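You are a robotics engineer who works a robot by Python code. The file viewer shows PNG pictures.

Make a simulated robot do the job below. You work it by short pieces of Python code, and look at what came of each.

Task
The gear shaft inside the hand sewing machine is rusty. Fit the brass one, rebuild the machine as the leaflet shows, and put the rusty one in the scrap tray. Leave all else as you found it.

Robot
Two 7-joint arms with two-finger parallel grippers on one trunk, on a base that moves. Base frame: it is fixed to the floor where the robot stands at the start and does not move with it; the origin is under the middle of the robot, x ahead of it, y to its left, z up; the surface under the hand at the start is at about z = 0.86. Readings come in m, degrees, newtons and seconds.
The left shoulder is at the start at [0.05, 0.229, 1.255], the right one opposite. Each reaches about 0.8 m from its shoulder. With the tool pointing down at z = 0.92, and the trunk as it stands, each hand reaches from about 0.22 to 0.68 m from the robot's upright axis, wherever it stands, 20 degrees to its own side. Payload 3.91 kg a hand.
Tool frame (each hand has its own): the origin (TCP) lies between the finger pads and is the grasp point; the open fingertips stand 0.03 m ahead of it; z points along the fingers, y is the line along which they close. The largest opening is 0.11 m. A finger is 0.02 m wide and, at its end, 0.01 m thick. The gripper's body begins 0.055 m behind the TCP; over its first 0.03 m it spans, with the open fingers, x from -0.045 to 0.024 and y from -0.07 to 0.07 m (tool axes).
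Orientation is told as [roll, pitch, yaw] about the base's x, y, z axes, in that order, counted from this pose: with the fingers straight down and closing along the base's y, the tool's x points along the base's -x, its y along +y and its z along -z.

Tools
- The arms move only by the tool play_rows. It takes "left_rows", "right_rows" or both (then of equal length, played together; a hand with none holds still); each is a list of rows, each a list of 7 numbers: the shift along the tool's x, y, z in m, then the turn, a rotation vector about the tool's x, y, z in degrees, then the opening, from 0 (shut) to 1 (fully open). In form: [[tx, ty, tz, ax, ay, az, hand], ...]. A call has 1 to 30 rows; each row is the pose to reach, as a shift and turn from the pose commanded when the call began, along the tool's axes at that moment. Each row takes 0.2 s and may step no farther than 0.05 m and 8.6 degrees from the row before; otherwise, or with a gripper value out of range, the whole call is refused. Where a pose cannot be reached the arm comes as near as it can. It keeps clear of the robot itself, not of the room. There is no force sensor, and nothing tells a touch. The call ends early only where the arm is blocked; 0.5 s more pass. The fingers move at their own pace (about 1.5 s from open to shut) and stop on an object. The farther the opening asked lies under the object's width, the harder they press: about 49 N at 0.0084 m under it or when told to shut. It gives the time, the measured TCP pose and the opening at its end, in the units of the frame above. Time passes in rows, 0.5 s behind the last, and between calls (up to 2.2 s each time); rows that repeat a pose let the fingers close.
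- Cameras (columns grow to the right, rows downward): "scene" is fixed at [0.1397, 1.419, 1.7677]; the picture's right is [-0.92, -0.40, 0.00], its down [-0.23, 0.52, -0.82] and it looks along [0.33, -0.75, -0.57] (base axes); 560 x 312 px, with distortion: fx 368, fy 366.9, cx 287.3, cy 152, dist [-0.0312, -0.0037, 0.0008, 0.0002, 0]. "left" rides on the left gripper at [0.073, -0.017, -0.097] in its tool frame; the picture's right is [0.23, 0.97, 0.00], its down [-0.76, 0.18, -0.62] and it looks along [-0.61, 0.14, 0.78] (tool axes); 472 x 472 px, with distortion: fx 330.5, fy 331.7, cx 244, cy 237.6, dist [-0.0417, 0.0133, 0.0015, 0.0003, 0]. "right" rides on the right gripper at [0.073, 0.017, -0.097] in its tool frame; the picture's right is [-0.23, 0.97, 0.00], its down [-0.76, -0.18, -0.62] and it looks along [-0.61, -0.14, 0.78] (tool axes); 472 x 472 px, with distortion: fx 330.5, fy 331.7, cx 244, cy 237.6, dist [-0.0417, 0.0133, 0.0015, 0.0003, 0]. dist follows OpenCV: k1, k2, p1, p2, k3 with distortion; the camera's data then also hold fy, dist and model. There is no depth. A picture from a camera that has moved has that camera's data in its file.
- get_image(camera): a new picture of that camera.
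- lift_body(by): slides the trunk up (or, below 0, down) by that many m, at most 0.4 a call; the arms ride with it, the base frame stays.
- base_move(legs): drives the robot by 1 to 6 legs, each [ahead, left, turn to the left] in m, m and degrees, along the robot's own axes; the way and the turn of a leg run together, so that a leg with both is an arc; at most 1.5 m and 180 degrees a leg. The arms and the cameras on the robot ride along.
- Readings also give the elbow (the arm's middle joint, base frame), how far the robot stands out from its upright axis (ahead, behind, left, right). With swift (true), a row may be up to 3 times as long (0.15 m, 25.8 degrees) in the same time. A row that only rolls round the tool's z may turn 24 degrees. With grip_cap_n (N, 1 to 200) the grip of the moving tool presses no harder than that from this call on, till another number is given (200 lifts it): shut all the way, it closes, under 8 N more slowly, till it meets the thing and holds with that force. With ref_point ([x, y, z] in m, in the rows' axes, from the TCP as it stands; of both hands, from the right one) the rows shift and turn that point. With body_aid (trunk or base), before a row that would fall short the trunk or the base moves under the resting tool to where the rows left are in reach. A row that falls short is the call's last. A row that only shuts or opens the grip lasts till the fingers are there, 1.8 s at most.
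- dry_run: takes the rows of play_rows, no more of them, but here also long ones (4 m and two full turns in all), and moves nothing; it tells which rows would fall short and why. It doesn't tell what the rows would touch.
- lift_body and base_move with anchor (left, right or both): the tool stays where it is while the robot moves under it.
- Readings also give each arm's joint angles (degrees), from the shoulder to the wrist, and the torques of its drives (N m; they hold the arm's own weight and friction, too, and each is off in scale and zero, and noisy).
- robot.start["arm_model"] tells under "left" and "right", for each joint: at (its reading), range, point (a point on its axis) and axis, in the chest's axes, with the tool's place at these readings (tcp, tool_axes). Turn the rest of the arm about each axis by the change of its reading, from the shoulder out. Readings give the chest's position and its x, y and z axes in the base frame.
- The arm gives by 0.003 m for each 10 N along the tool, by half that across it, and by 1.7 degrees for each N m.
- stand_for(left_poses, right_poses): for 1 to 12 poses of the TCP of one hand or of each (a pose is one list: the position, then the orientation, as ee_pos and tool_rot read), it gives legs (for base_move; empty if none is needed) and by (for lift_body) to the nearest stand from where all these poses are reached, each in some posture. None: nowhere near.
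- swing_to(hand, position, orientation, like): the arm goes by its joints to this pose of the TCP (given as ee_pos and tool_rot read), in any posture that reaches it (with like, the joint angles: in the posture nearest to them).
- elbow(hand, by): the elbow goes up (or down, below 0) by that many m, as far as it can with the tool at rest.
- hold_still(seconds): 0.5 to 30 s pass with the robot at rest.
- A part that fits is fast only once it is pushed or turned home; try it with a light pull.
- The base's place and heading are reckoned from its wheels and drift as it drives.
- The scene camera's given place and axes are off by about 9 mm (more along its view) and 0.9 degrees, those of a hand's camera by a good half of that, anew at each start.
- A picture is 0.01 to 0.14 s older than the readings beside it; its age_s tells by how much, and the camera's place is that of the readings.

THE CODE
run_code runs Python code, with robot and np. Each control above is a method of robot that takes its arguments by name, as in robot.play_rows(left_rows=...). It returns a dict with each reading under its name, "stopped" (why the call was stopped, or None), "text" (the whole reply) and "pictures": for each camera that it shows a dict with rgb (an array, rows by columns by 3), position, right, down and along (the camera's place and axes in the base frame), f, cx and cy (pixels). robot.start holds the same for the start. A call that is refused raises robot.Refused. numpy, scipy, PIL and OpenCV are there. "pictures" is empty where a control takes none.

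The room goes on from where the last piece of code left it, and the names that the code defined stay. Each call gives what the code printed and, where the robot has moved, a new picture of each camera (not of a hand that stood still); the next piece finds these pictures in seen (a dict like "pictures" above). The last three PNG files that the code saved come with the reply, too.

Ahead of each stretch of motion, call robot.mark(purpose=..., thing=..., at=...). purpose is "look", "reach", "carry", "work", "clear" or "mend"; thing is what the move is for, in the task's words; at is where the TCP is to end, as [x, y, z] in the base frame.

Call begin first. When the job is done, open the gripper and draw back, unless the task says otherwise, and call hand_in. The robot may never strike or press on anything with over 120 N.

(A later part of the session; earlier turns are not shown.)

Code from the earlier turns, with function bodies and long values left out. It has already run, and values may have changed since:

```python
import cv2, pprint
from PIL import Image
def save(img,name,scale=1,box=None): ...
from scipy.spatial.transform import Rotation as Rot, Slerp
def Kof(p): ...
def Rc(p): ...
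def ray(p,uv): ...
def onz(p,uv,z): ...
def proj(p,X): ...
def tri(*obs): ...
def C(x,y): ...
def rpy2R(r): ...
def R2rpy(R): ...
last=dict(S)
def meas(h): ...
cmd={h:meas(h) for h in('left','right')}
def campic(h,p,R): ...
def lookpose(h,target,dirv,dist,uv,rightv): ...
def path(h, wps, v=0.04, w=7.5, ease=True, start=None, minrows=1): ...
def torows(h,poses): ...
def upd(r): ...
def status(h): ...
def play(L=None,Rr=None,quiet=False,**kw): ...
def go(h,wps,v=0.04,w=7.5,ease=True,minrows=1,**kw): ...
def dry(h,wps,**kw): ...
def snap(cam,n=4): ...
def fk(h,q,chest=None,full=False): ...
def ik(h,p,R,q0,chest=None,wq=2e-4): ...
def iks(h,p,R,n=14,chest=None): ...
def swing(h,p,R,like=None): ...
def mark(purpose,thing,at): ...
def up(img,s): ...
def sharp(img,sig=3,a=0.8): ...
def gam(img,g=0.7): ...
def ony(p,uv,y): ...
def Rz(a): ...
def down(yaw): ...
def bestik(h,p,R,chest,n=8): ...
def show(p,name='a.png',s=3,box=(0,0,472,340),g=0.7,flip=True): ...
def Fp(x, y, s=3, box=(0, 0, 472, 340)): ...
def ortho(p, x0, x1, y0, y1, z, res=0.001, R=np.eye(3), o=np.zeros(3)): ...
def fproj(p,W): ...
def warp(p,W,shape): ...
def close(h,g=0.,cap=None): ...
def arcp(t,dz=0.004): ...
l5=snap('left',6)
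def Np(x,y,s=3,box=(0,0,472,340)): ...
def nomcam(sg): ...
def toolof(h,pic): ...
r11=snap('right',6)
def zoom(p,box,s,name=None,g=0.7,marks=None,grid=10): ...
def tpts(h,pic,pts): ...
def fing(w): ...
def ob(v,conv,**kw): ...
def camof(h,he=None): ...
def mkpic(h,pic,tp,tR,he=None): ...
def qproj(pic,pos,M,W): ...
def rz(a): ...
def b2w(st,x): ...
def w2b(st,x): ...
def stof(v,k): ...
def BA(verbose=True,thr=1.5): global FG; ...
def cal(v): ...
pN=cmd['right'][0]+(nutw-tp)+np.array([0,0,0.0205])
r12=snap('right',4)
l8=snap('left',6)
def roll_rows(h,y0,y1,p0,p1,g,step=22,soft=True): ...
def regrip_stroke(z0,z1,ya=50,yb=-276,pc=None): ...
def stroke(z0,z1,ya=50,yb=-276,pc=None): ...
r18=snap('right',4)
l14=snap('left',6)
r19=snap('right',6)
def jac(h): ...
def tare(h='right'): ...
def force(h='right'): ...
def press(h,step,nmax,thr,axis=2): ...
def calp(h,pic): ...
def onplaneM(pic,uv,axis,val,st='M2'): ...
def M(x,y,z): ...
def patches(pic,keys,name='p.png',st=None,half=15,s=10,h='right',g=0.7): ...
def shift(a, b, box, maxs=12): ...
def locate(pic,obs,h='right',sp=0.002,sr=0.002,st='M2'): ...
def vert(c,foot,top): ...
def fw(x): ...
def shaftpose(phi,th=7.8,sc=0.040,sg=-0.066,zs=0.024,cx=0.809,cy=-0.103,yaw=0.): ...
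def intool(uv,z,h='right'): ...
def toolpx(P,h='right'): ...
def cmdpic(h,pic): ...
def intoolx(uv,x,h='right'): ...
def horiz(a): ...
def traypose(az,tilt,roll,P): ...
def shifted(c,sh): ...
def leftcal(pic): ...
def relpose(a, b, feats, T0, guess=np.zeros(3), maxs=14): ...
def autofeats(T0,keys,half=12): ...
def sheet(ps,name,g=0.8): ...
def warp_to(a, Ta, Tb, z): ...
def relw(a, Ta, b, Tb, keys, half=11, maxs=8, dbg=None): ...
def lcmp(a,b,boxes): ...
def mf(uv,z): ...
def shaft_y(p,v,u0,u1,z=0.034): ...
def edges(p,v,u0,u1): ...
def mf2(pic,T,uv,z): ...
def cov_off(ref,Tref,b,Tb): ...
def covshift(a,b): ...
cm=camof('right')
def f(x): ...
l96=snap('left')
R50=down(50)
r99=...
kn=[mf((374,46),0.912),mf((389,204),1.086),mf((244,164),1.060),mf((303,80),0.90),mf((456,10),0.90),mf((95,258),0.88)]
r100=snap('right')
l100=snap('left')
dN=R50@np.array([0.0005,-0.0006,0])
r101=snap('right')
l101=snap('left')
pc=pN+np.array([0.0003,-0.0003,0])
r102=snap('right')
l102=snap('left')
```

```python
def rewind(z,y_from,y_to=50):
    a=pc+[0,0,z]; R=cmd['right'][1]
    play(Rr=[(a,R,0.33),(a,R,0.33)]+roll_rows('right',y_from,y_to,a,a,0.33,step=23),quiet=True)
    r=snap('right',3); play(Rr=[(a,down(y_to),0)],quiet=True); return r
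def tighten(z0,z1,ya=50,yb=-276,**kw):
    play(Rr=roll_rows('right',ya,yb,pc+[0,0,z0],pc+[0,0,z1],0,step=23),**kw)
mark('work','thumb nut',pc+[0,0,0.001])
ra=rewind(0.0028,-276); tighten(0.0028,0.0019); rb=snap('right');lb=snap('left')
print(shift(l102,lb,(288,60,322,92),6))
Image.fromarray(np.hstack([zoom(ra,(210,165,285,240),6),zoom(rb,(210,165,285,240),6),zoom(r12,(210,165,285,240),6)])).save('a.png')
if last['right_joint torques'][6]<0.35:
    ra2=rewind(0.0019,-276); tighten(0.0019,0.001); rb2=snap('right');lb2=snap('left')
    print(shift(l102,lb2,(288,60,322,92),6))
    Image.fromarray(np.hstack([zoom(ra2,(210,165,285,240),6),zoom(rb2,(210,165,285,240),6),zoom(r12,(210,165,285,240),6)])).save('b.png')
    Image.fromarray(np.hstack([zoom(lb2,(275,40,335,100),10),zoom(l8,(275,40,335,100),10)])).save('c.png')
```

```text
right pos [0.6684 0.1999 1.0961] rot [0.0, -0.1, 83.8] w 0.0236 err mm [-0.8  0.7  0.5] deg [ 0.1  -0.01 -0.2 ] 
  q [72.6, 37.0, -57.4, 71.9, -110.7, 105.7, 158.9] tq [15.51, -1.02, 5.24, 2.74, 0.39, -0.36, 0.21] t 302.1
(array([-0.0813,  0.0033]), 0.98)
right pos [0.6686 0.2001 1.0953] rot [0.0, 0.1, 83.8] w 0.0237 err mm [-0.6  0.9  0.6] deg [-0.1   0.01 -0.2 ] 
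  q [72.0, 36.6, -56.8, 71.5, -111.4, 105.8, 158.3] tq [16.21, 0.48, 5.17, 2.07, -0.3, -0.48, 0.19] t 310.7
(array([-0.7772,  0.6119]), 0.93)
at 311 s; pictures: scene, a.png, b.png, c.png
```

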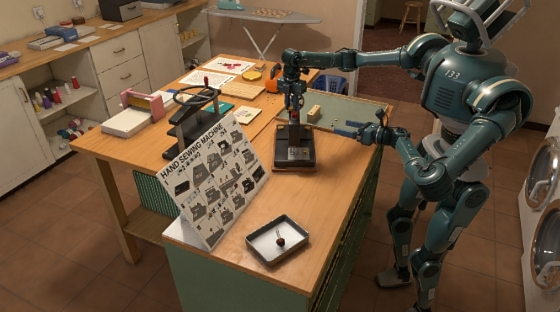

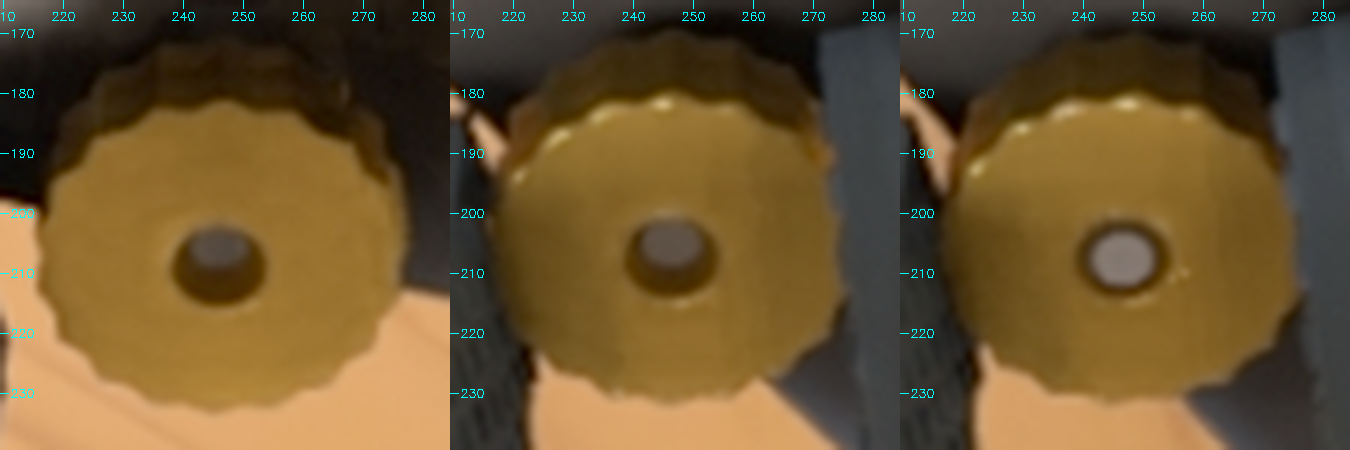

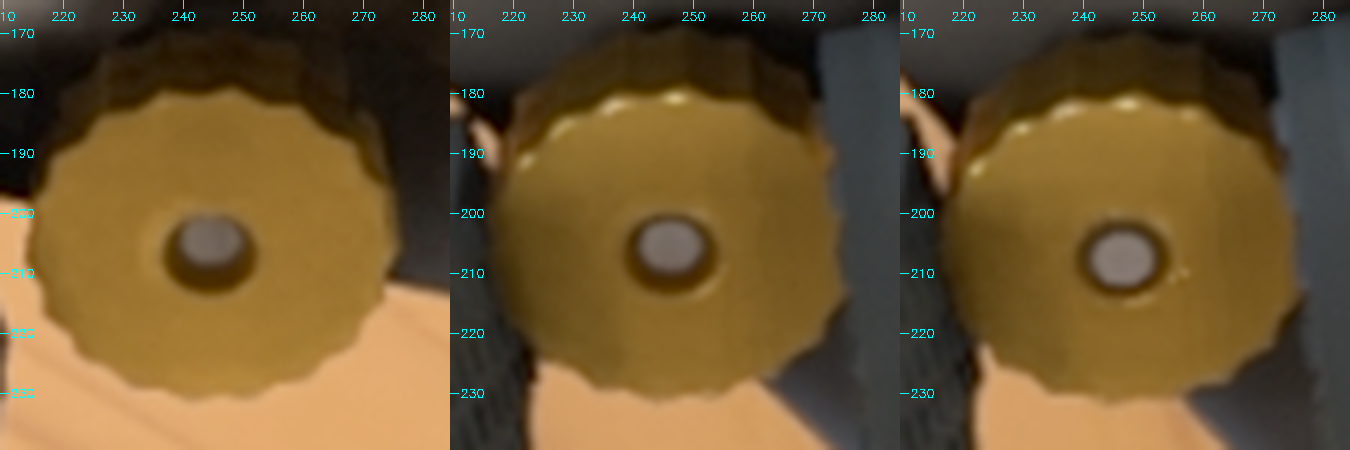

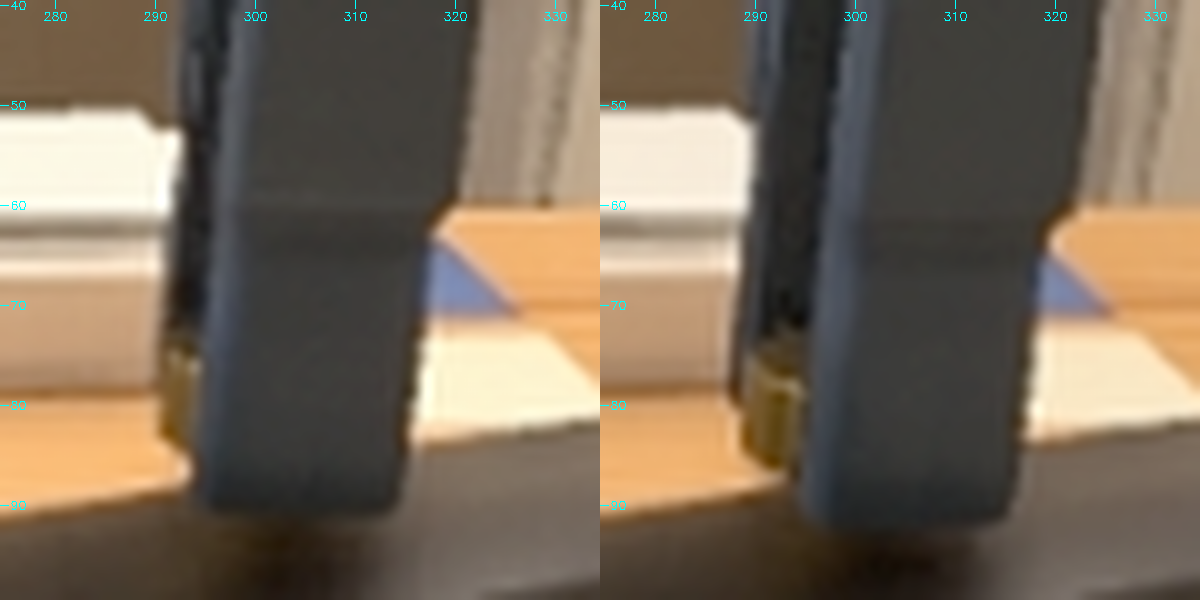

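```python
def studdepth(p):
    im=cv2.resize(p['rgb'][190:226,228:264].astype(np.float32),None,fx=8,fy=8,interpolation=cv2.INTER_CUBIC)
    R_,G_,B_=im[...,0],im[...,1],im[...,2]
    ref=np.median(R_[:24]);bl=B_/(R_+5)
    yy,xx=np.mgrid[:288,:288]
    inner=(xx-144)**2+(yy-136)**2<90**2
    top=(B_>0.5*(B_[inner].max()+np.percentile(B_[inner],5)))&(bl>0.55)&inner
    hole=((R_<0.72*ref)|top|(bl>0.5))&inner
    from scipy import ndimage as ni
    hole=ni.binary_fill_holes(hole);lab,n=ni.label(hole);hole=lab==(np.argmax(np.bincount(lab.ravel())[1:])+1)
    def ext(m): 
        c=int(xx[m].mean());col=np.where(m[:,c-8:c+9].mean(1)>.5)[0];return col.min()/8+190,col.max()/8+190
    a,b=ext(top),ext(hole);return np.round([a[1]-(b[0]+b[1])/2,a[1]-b[1],a[0],a[1],b[0],b[1]],2)
for nm,p in(('101',r101),('102',r102),('ra',ra),('rb',rb),('ra2',ra2),('rb2',rb2),('12',r12)):print(nm,studdepth(p))
```

```text
101 [ -2.06  -8.38 205.12 205.62 201.38 214.  ]
code147:12: RuntimeWarning: Mean of empty slice.
  c=int(xx[m].mean());col=np.where(m[:,c-8:c+9].mean(1)>.5)[0];return col.min()/8+190,col.max()/8+190
numpy/_core/_methods.py:144: RuntimeWarning: invalid value encountered in scalar divide
  ret = ret.dtype.type(ret / rcount)
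Traceback (most recent call last):
  File "code147", line 14, in <module>
    for nm,p in(('101',r101),('102',r102),('ra',ra),('rb',rb),('ra2',ra2),('rb2',rb2),('12',r12)):print(nm,studdepth(p))
                                                                                                           ~~~~~~~~~^^^
  File "code147", line 13, in studdepth
    a,b=ext(top),ext(hole);return np.round([a[1]-(b[0]+b[1])/2,a[1]-b[1],a[0],a[1],b[0],b[1]],2)
        ~~~^^^^^
  File "code147", line 12, in ext
    c=int(xx[m].mean());col=np.where(m[:,c-8:c+9].mean(1)>.5)[0];return col.min()/8+190,col.max()/8+190
ValueError: cannot convert float NaN to integer
at 311 s; pictures: none, as the robot has not moved
```

```python
def studdepth(p):
    im=p['rgb'].astype(float);u=246
    Bc=im[195:222,u-2:u+3,2].mean(1);Rc=im[195:222,u-2:u+3,0].mean(1);v=np.arange(195,222)
    from scipy.interpolate import CubicSpline
    t=np.arange(198,219,0.02);b=CubicSpline(v,Bc)(t,1);r=CubicSpline(v,Rc)(t,1)
    e=t[(t>203)&(t<214)][np.argmin(b[(t>203)&(t<214)])];h=t[(t>210)][np.argmax(r[t>210])]
    return round(e,2),round(h,2),round(h-e,2)
for nm,p in(('101',r101),('102',r102),('ra',ra),('rb',rb),('ra2',ra2),('rb2',rb2),('12',r12),('11',r11)):print(nm,studdepth(p))
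```

```text
101 (np.float64(206.38), np.float64(213.78), np.float64(7.4))
102 (np.float64(207.26), np.float64(213.88), np.float64(6.62))
ra (np.float64(208.74), np.float64(215.52), np.float64(6.78))
rb (np.float64(208.64), np.float64(214.18), np.float64(5.54))
ra2 (np.float64(208.2), np.float64(213.42), np.float64(5.22))
rb2 (np.float64(209.44), np.float64(213.48), np.float64(4.04))
12 (np.float64(211.72), np.float64(214.0), np.float64(2.28))
11 (np.float64(206.44), np.float64(213.3), np.float64(6.86))
at 311 s; pictures: none, as the robot has not moved
```

```python
mark('work','thumb nut',pc)
ra3=rewind(0.0012,-276); tighten(0.0012,0.0003); rb3=snap('right');lb3=snap('left');print(studdepth(ra3),studdepth(rb3))
Image.fromarray(np.hstack([zoom(rb3,(210,165,285,240),6),zoom(r12,(210,165,285,240),6)])).save('a.png')
lcmp(l96,lb3,dict(body=(235,145,330,170),bodyN=(200,145,240,180),bodyW=(340,115,390,160),covN=(195,102,250,132)))
```

```text
right pos [0.6686 0.1993 1.0936] rot [0.0, -0.3, 83.6] w 0.0235 err mm [-0.6  0.1 -0.4] deg [ 0.3  -0.03 -0.4 ] 
  q [71.9, 37.0, -56.9, 72.1, -111.1, 105.4, 158.8] tq [14.83, 0.69, 5.14, 2.74, 0.24, 0.41, 0.19] t 319.4
(np.float64(209.64), np.float64(213.8), np.float64(4.16)) (np.float64(211.08), np.float64(214.04), np.float64(2.96))
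body (array([0.2189, 0.0475]), 0.99); bodyN (array([ 0.1183, -0.0889]), 0.99); bodyW (array([0.3025, 0.1123]), 0.97); covN (array([ 0.1128, -0.019 ]), 0.98);
at 319 s; pictures: scene, a.png
```

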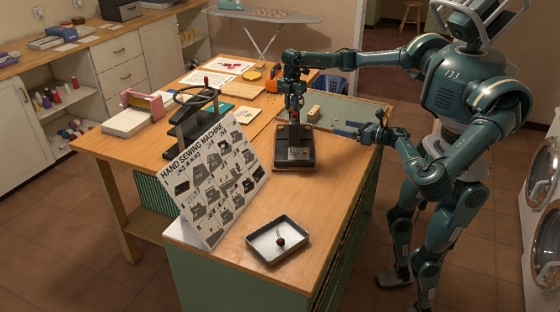

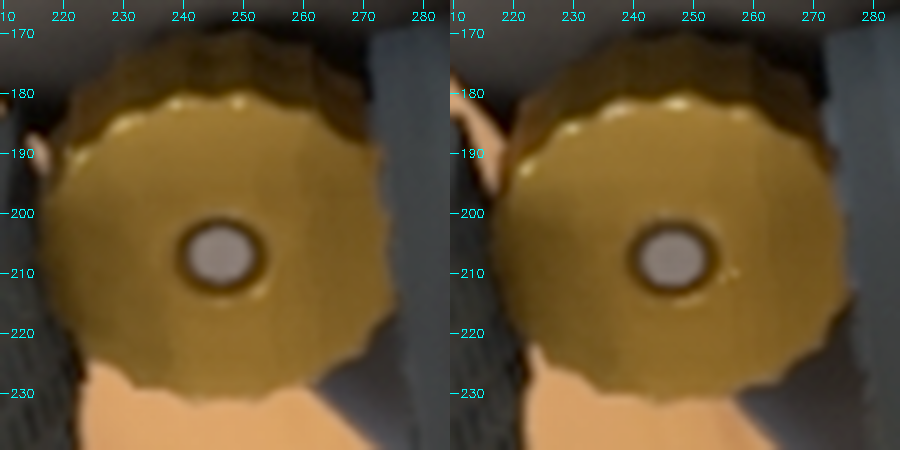

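```python
ra4=rewind(0.0004,-276)
y=50;log=[]
def step(d,z=0.0001):
    global y
    rows=roll_rows('right',y,y-d,cmd['right'][0],pc+[0,0,z],0,step=20 if d>40 else 12,soft=d>40);play(Rr=rows,quiet=True);y-=d
    tq=last['right_joint torques'][6];e=np.degrees(Rot.from_matrix(meas('right')[1]@cmd['right'][1].T).as_rotvec())[2]
    log.append((y,tq,round(e,2)));print(log[-1]);return tq
tq=step(110)
while tq<0.33 and y>-250: tq=step(22)
rb4=snap('right');lb4=snap('left');print(studdepth(rb4))
Image.fromarray(np.hstack([zoom(rb4,(210,165,285,240),6),zoom(r12,(210,165,285,240),6)])).save('a.png')
lcmp(l96,lb4,dict(body=(235,145,330,170),bodyN=(200,145,240,180),bodyW=(340,115,390,160),covN=(195,102,250,132),bed=(170,200,300,320)))
```

```text
(-60, 0.15, np.float64(-0.2))
(-82, 0.23, np.float64(-0.1))
(-104, 0.31, np.float64(-0.2))
(-126, 0.32, np.float64(0.0))
(-148, 0.36, np.float64(0.4))
(np.float64(208.48), np.float64(210.54), np.float64(2.06))
body (array([-0.0808,  0.059 ]), 0.99); bodyN (array([-0.1467,  0.1081]), 0.99); bodyW (array([-0.1732, -0.0124]), 0.98); covN (array([-0.2773,  0.2467]), 0.78); bed (array([-0.0479,  0.0986]), 0.92);
at 329 s; pictures: scene, right, a.png
```

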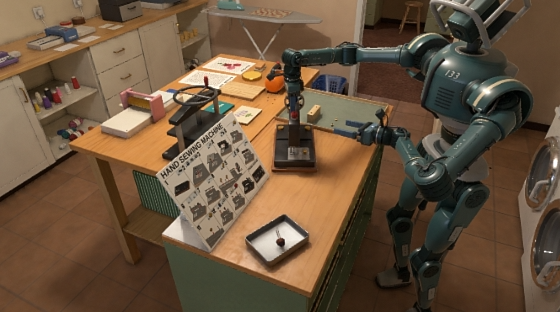

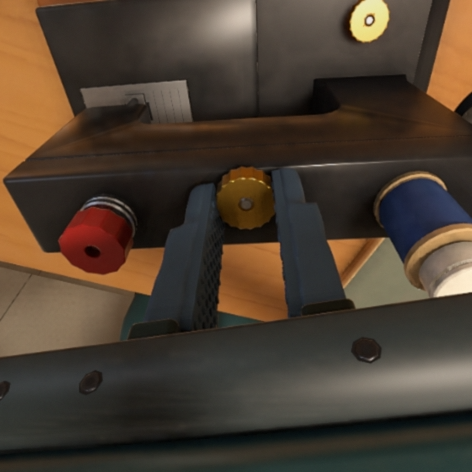

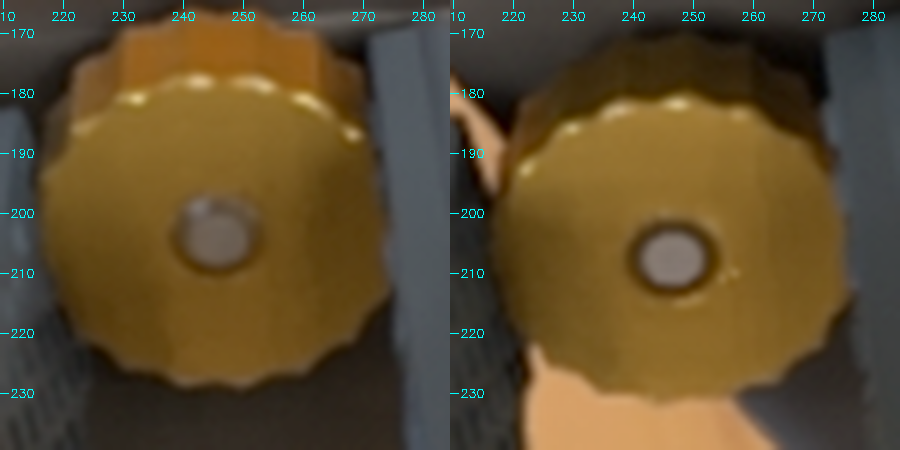

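```python
def nutrot(a,b):
    # turn of the nut's rim in the picture between a and b (degrees), from the top face
    def ring(p):
        im=p['rgb'].astype(np.float32); g=im[...,0]-im[...,2]+0.3*im[...,1]
        ang=np.radians(np.arange(-55,56,0.5)); out=[]
        for r_ in (0.0112,0.0117,0.0122):
            P=c0+np.c_[r_*np.cos(ang),r_*np.sin(ang),0*ang]; u=qproj(p,cm[0],cm[1],P).astype(np.float32)
            out.append(cv2.remap(g,u[:,0][None],u[:,1][None],cv2.INTER_CUBIC)[0])
        from scipy.ndimage import gaussian_filter1d as gf
        o=np.array(out);return o-gf(o,24,axis=1)
    A_,B_=ring(a),ring(b);sc=[(A_[:,20:-20]*B_[:,20+k:B_.shape[1]-20+k]).sum() for k in range(-19,20)];return (np.argmax(sc)-19)*.5
c0=intool((245.5,204),0.0207)
prev=rb4;tiles=[zoom(rb4,(210,160,285,235),4)]
for i in range(3):
    tq=step(7,z=0.0);p=snap('right',3);print('nut in hand turned',nutrot(prev,p),studdepth(p));tiles.append(zoom(p,(210,160,285,235),4));sl=nutrot(prev,p);prev=p
    if tq>0.55 or abs(sl)>3: break
Image.fromarray(np.hstack(tiles)).save('a.png');lb5=snap('left')
lcmp(l96,lb5,dict(body=(235,145,330,170),bodyN=(200,145,240,180),bodyW=(340,115,390,160),covN=(195,102,250,132),bed=(170,200,300,320)))
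```

```text
(-155, 0.43, np.float64(0.2))
nut in hand turned 0.0 (np.float64(208.58), np.float64(210.72), np.float64(2.14))
(-162, 0.44, np.float64(0.4))
nut in hand turned -0.5 (np.float64(208.6), np.float64(210.7), np.float64(2.1))
(-169, 0.44, np.float64(0.2))
nut in hand turned 0.0 (np.float64(208.58), np.float64(210.7), np.float64(2.12))
body (array([-0.144 ,  0.0483]), 0.99); bodyN (array([-0.184 ,  0.1338]), 0.98); bodyW (array([-0.2765, -0.0365]), 0.97); covN (array([-0.2643,  0.3211]), 0.78); bed (array([-0.0718,  0.0762]), 0.89);
at 331 s; pictures: scene, right, a.png
```

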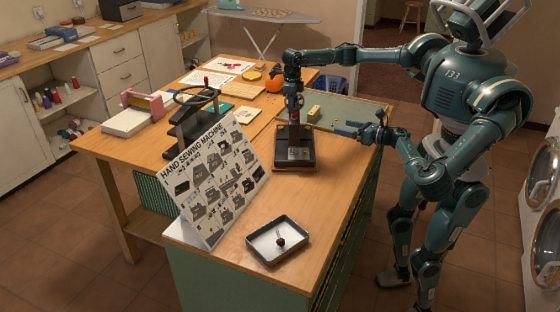

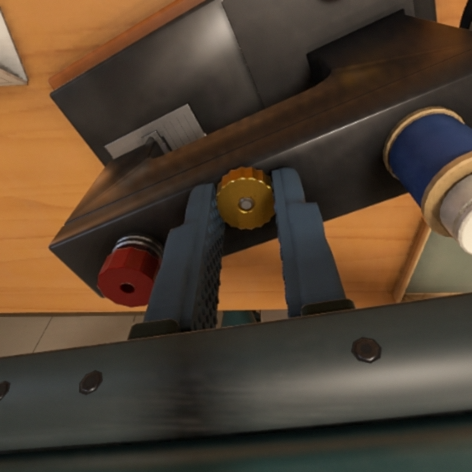

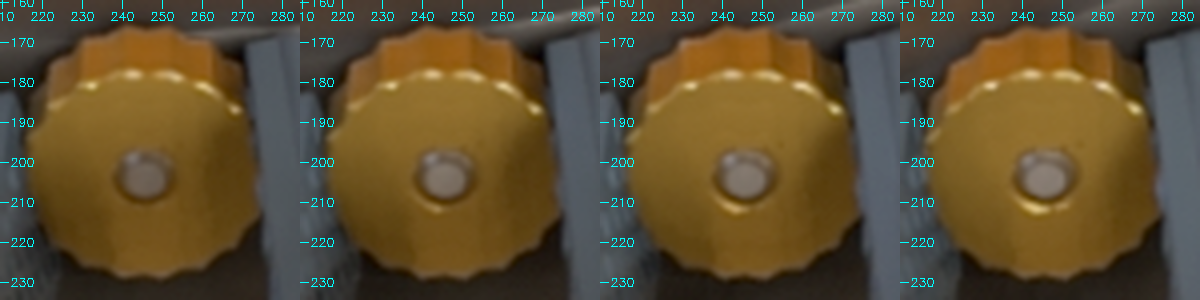

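```python
tiles=[]
for i in range(5):
    tq=step(12,z=-0.0001);p=snap('right',3);sl=nutrot(prev,p);print('nut in hand turned',sl,np.round(studdepth(p),2));tiles.append(zoom(p,(210,160,285,235),4));prev=p
    if tq>0.6 or abs(sl)>2: break
Image.fromarray(np.hstack(tiles)).save('a.png');lb5=snap('left')
lcmp(l96,lb5,dict(body=(235,145,330,170),bodyN=(200,145,240,180),bodyW=(340,115,390,160),covN=(195,102,250,132),bed=(170,200,300,320)))
```

```text
(-181, 0.49, np.float64(0.6))
nut in hand turned 0.0 [212.68 210.82  -1.86]
(-193, 0.55, np.float64(0.6))
nut in hand turned -1.0 [212.68 210.98  -1.7 ]
(-205, 0.56, np.float64(0.5))
nut in hand turned 0.0 [212.84 211.14  -1.7 ]
(-217, 0.6, np.float64(0.8))
nut in hand turned 0.0 [209.14 211.18   2.04]
(-229, 0.64, np.float64(1.0))
nut in hand turned -0.5 [209.34 211.34   2.  ]
body (array([-0.035 ,  0.0715]), 0.99); bodyN (array([-0.0487,  0.1122]), 0.99); bodyW (array([-0.1454,  0.0257]), 0.99); covN (array([-0.0139,  0.1768]), 0.98); bed (array([0.0246, 0.0506]), 0.92);
at 334 s; pictures: scene, right, a.png
```

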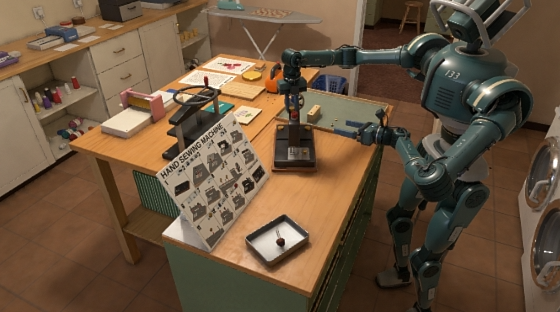

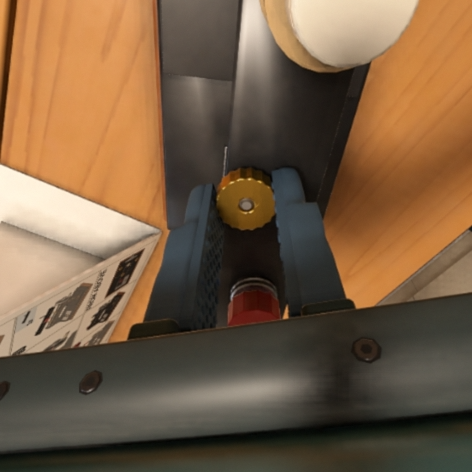

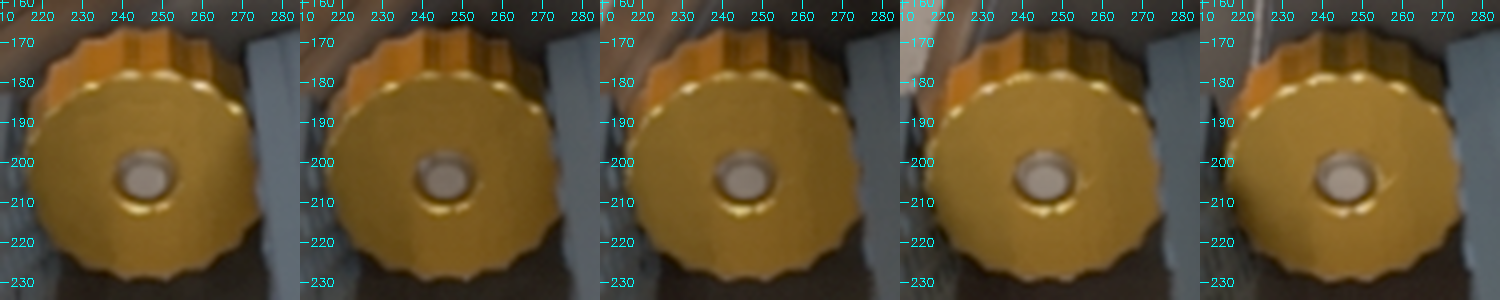

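```python
END=np.array([0.53,0.02,1.19])
mark('clear','thumb nut',END)
Rn=cmd['right'][1];p0=cmd['right'][0].copy()
close('right',0.36)
go('right',[(p0+[0,0,0.03],Rn,0.45,0.025),(p0+[0,0,0.08],down(-220),0.7),(END,down(-140),1.0)],w=8)
rF=snap('right');lF=snap('left',6);sF=snap('scene',6)
lcmp(l5,lF,dict(body=(235,145,330,170),bodyN=(200,145,240,180),bodyW=(340,115,390,160),covN=(195,102,250,132),covW=(348,80,398,102),knob=(238,68,270,104),nut=(286,68,318,94),spool=(350,24,388,86),wheel=(400,55,430,130),bed=(170,200,300,320)))
Image.fromarray(np.vstack([zoom(lF,(180,20,440,170),4),zoom(l5,(180,20,440,170),4)])).save('a.png')
s0=robot.start['pictures']['scene']
Image.fromarray(np.vstack([zoom(sF,(150,50,420,290),3,g=.85,grid=0),zoom(s0,(150,50,420,290),3,g=.85,grid=0)])).save('b.png')
sheet([lF,l5],'c.png')
```

```text
right pos [0.6684 0.1999 1.0927] rot [-0.2, -0.1, 131.0] w 0.0399 err mm [-0.8  0.7 -0.9] deg [ 0.21 -0.09 -0.  ] 
  q [74.7, 38.4, -62.4, 72.0, -107.3, 102.6, 112.4] tq [15.58, 1.13, 5.43, 1.91, -0.04, -0.03, 0.19] t 334.2
right pos [0.5313 0.0198 1.188 ] rot [-0.1, 0.3, -140.0] w 0.1099 err mm [ 1.3 -0.2 -2. ] deg [ 0.27 -0.17  0.  ] 
  q [72.7, 77.6, -50.6, 120.5, -81.6, 110.9, 37.7] tq [8.34, 1.91, 4.93, -0.6, 0.07, 0.05, 0.15] t 337.5
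body (array([ 1.2342, -0.2686]), 0.95); bodyN (array([ 1.8781, -0.4733]), 0.94); bodyW (array([ 1.7803, -0.8689]), 0.9); covN (array([ 0.7532, -0.4967]), 0.94); covW (array([ 1.1049, -0.5992]), 0.89); knob (array([ 1.0605, -0.5258]), 0.93); nut (array([ 1.7355, -0.4293]), 0.94); spool (array([ 0.8053, -0.5153]), 0.94); wheel (array([ 1.2836, -0.5065]), 0.96); bed (array([ 1.617 , -0.4025]), 0.95);
at 337 s; pictures: scene, right, a.png, b.png, c.png
```

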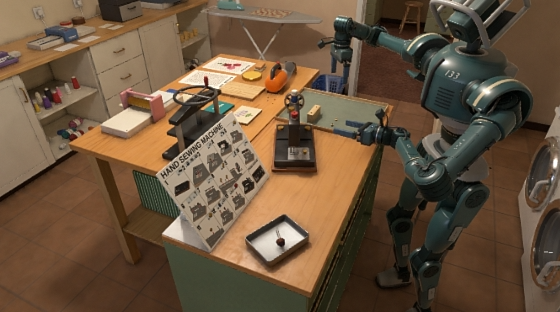

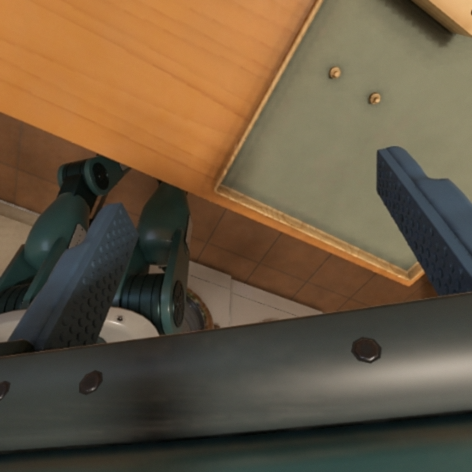

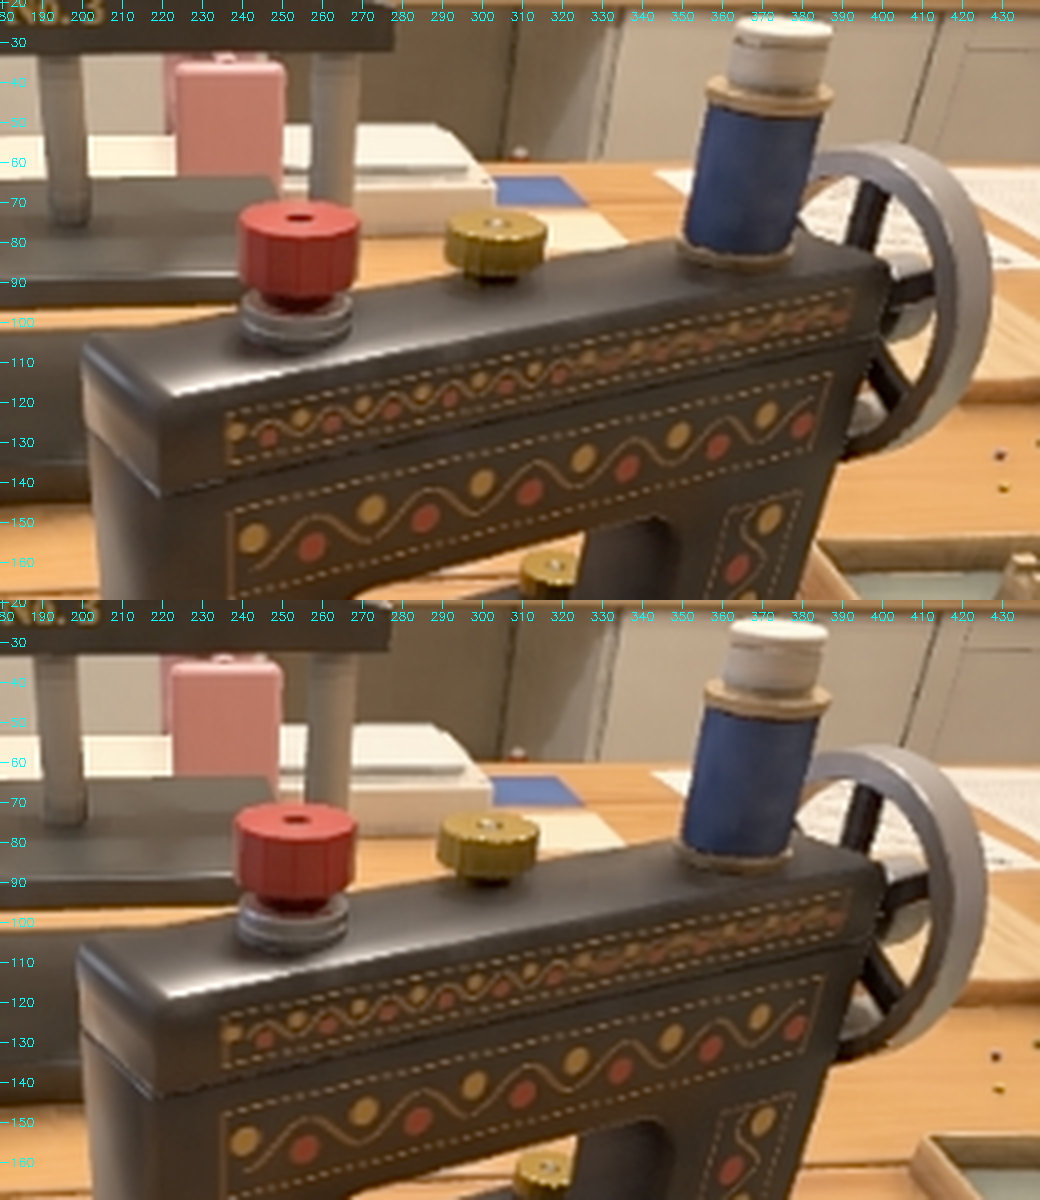

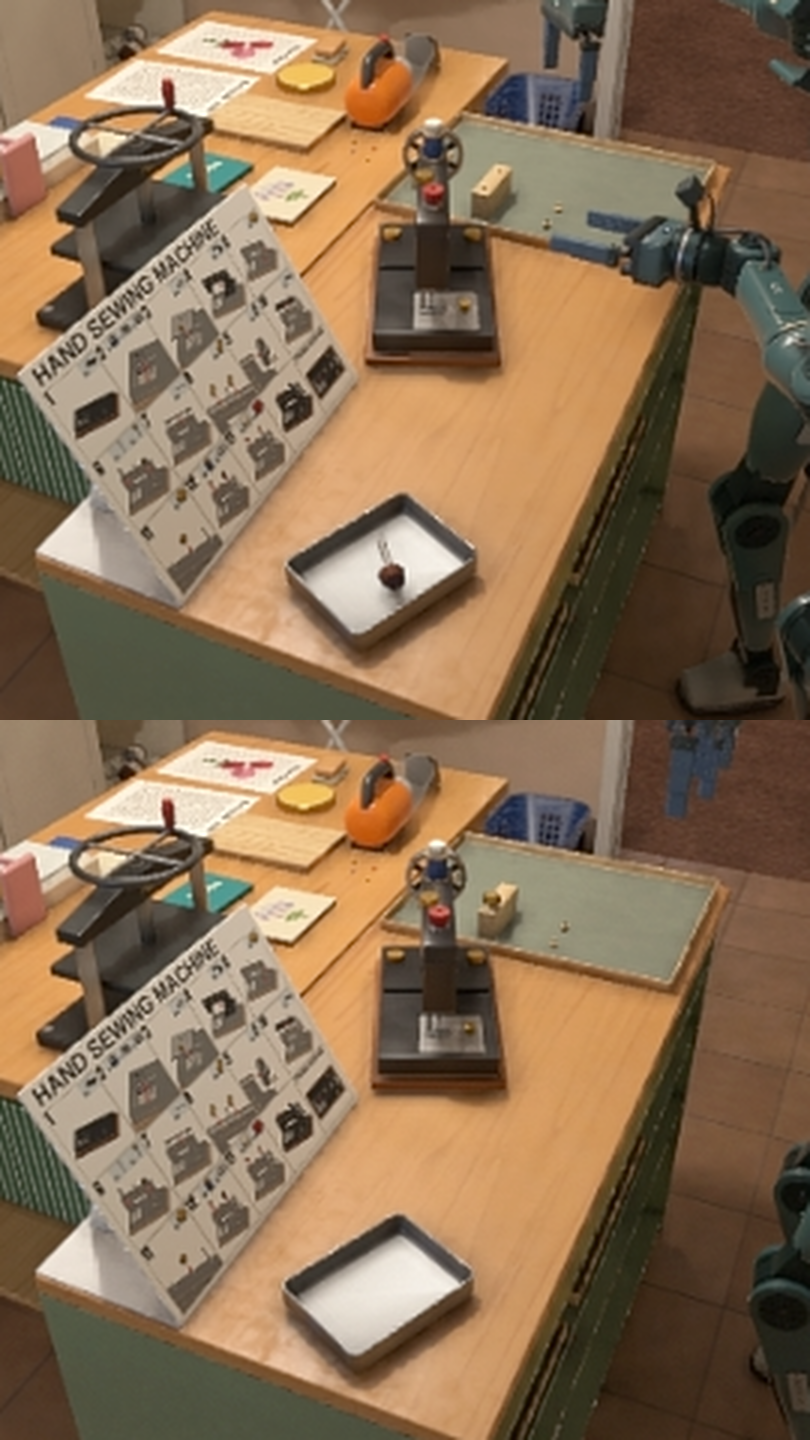

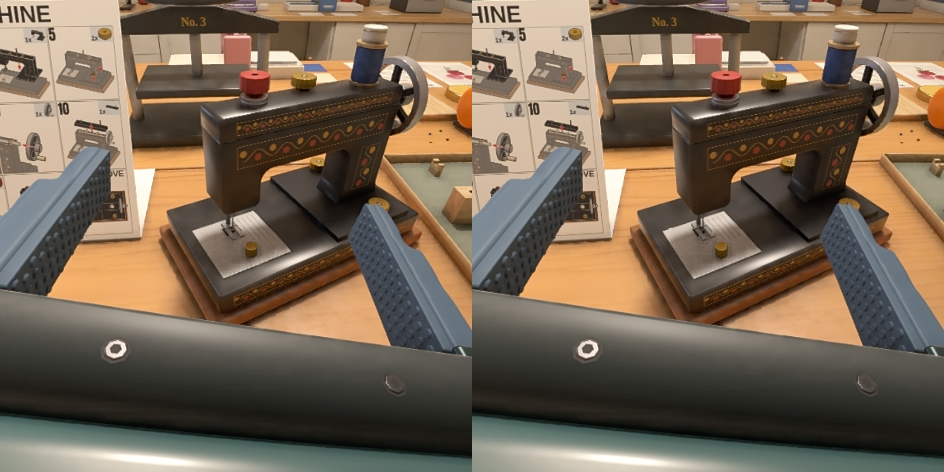

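```python
for nm,bx in dict(tray_left=(240,228,268,262),tray_right=(286,210,314,250),leaflet=(160,115,265,240),press=(160,75,222,130),machine=(268,90,320,174),mat_far=(310,84,380,108),saw=(262,58,298,96),papers=(178,55,260,90)).items():
    print(nm,shift(s0,sF,bx,8))
print(last['left_gripper_width'],last['right_gripper_width'])
zoom(sF,(235,205,320,275),8,'a.png',g=.85,grid=0)
```

```text
tray_left (array([ 1.0529, -0.3708]), 0.98)
tray_right (array([ 1.1012, -0.2187]), 0.98)
leaflet (array([0.0089, 0.0075]), 1.0)
press (array([-0.007 , -0.0009]), 1.0)
machine (array([-1.4503, -0.6477]), 0.83)
mat_far (array([-0.2122,  0.4244]), 0.92)
saw (array([-0.0495, -0.1108]), 0.98)
papers (array([ 0.0004, -0.0001]), 1.0)
0.1096 0.1099
at 337 s; pictures: a.png
```

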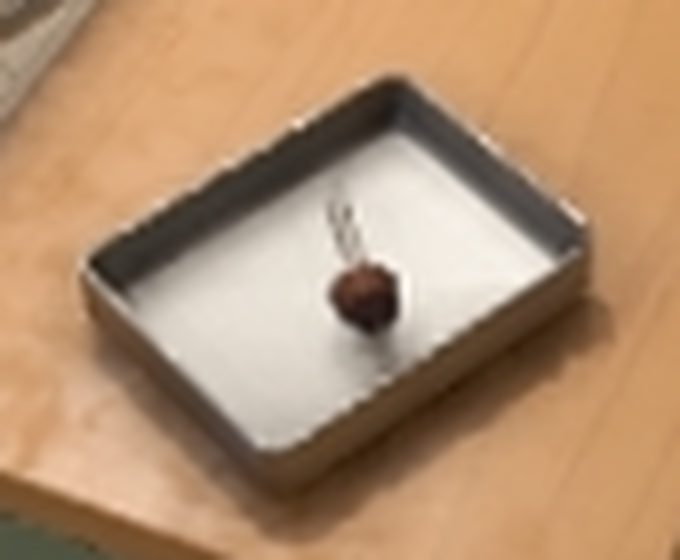

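Request:
hand_in()

```text
Handed in.
```

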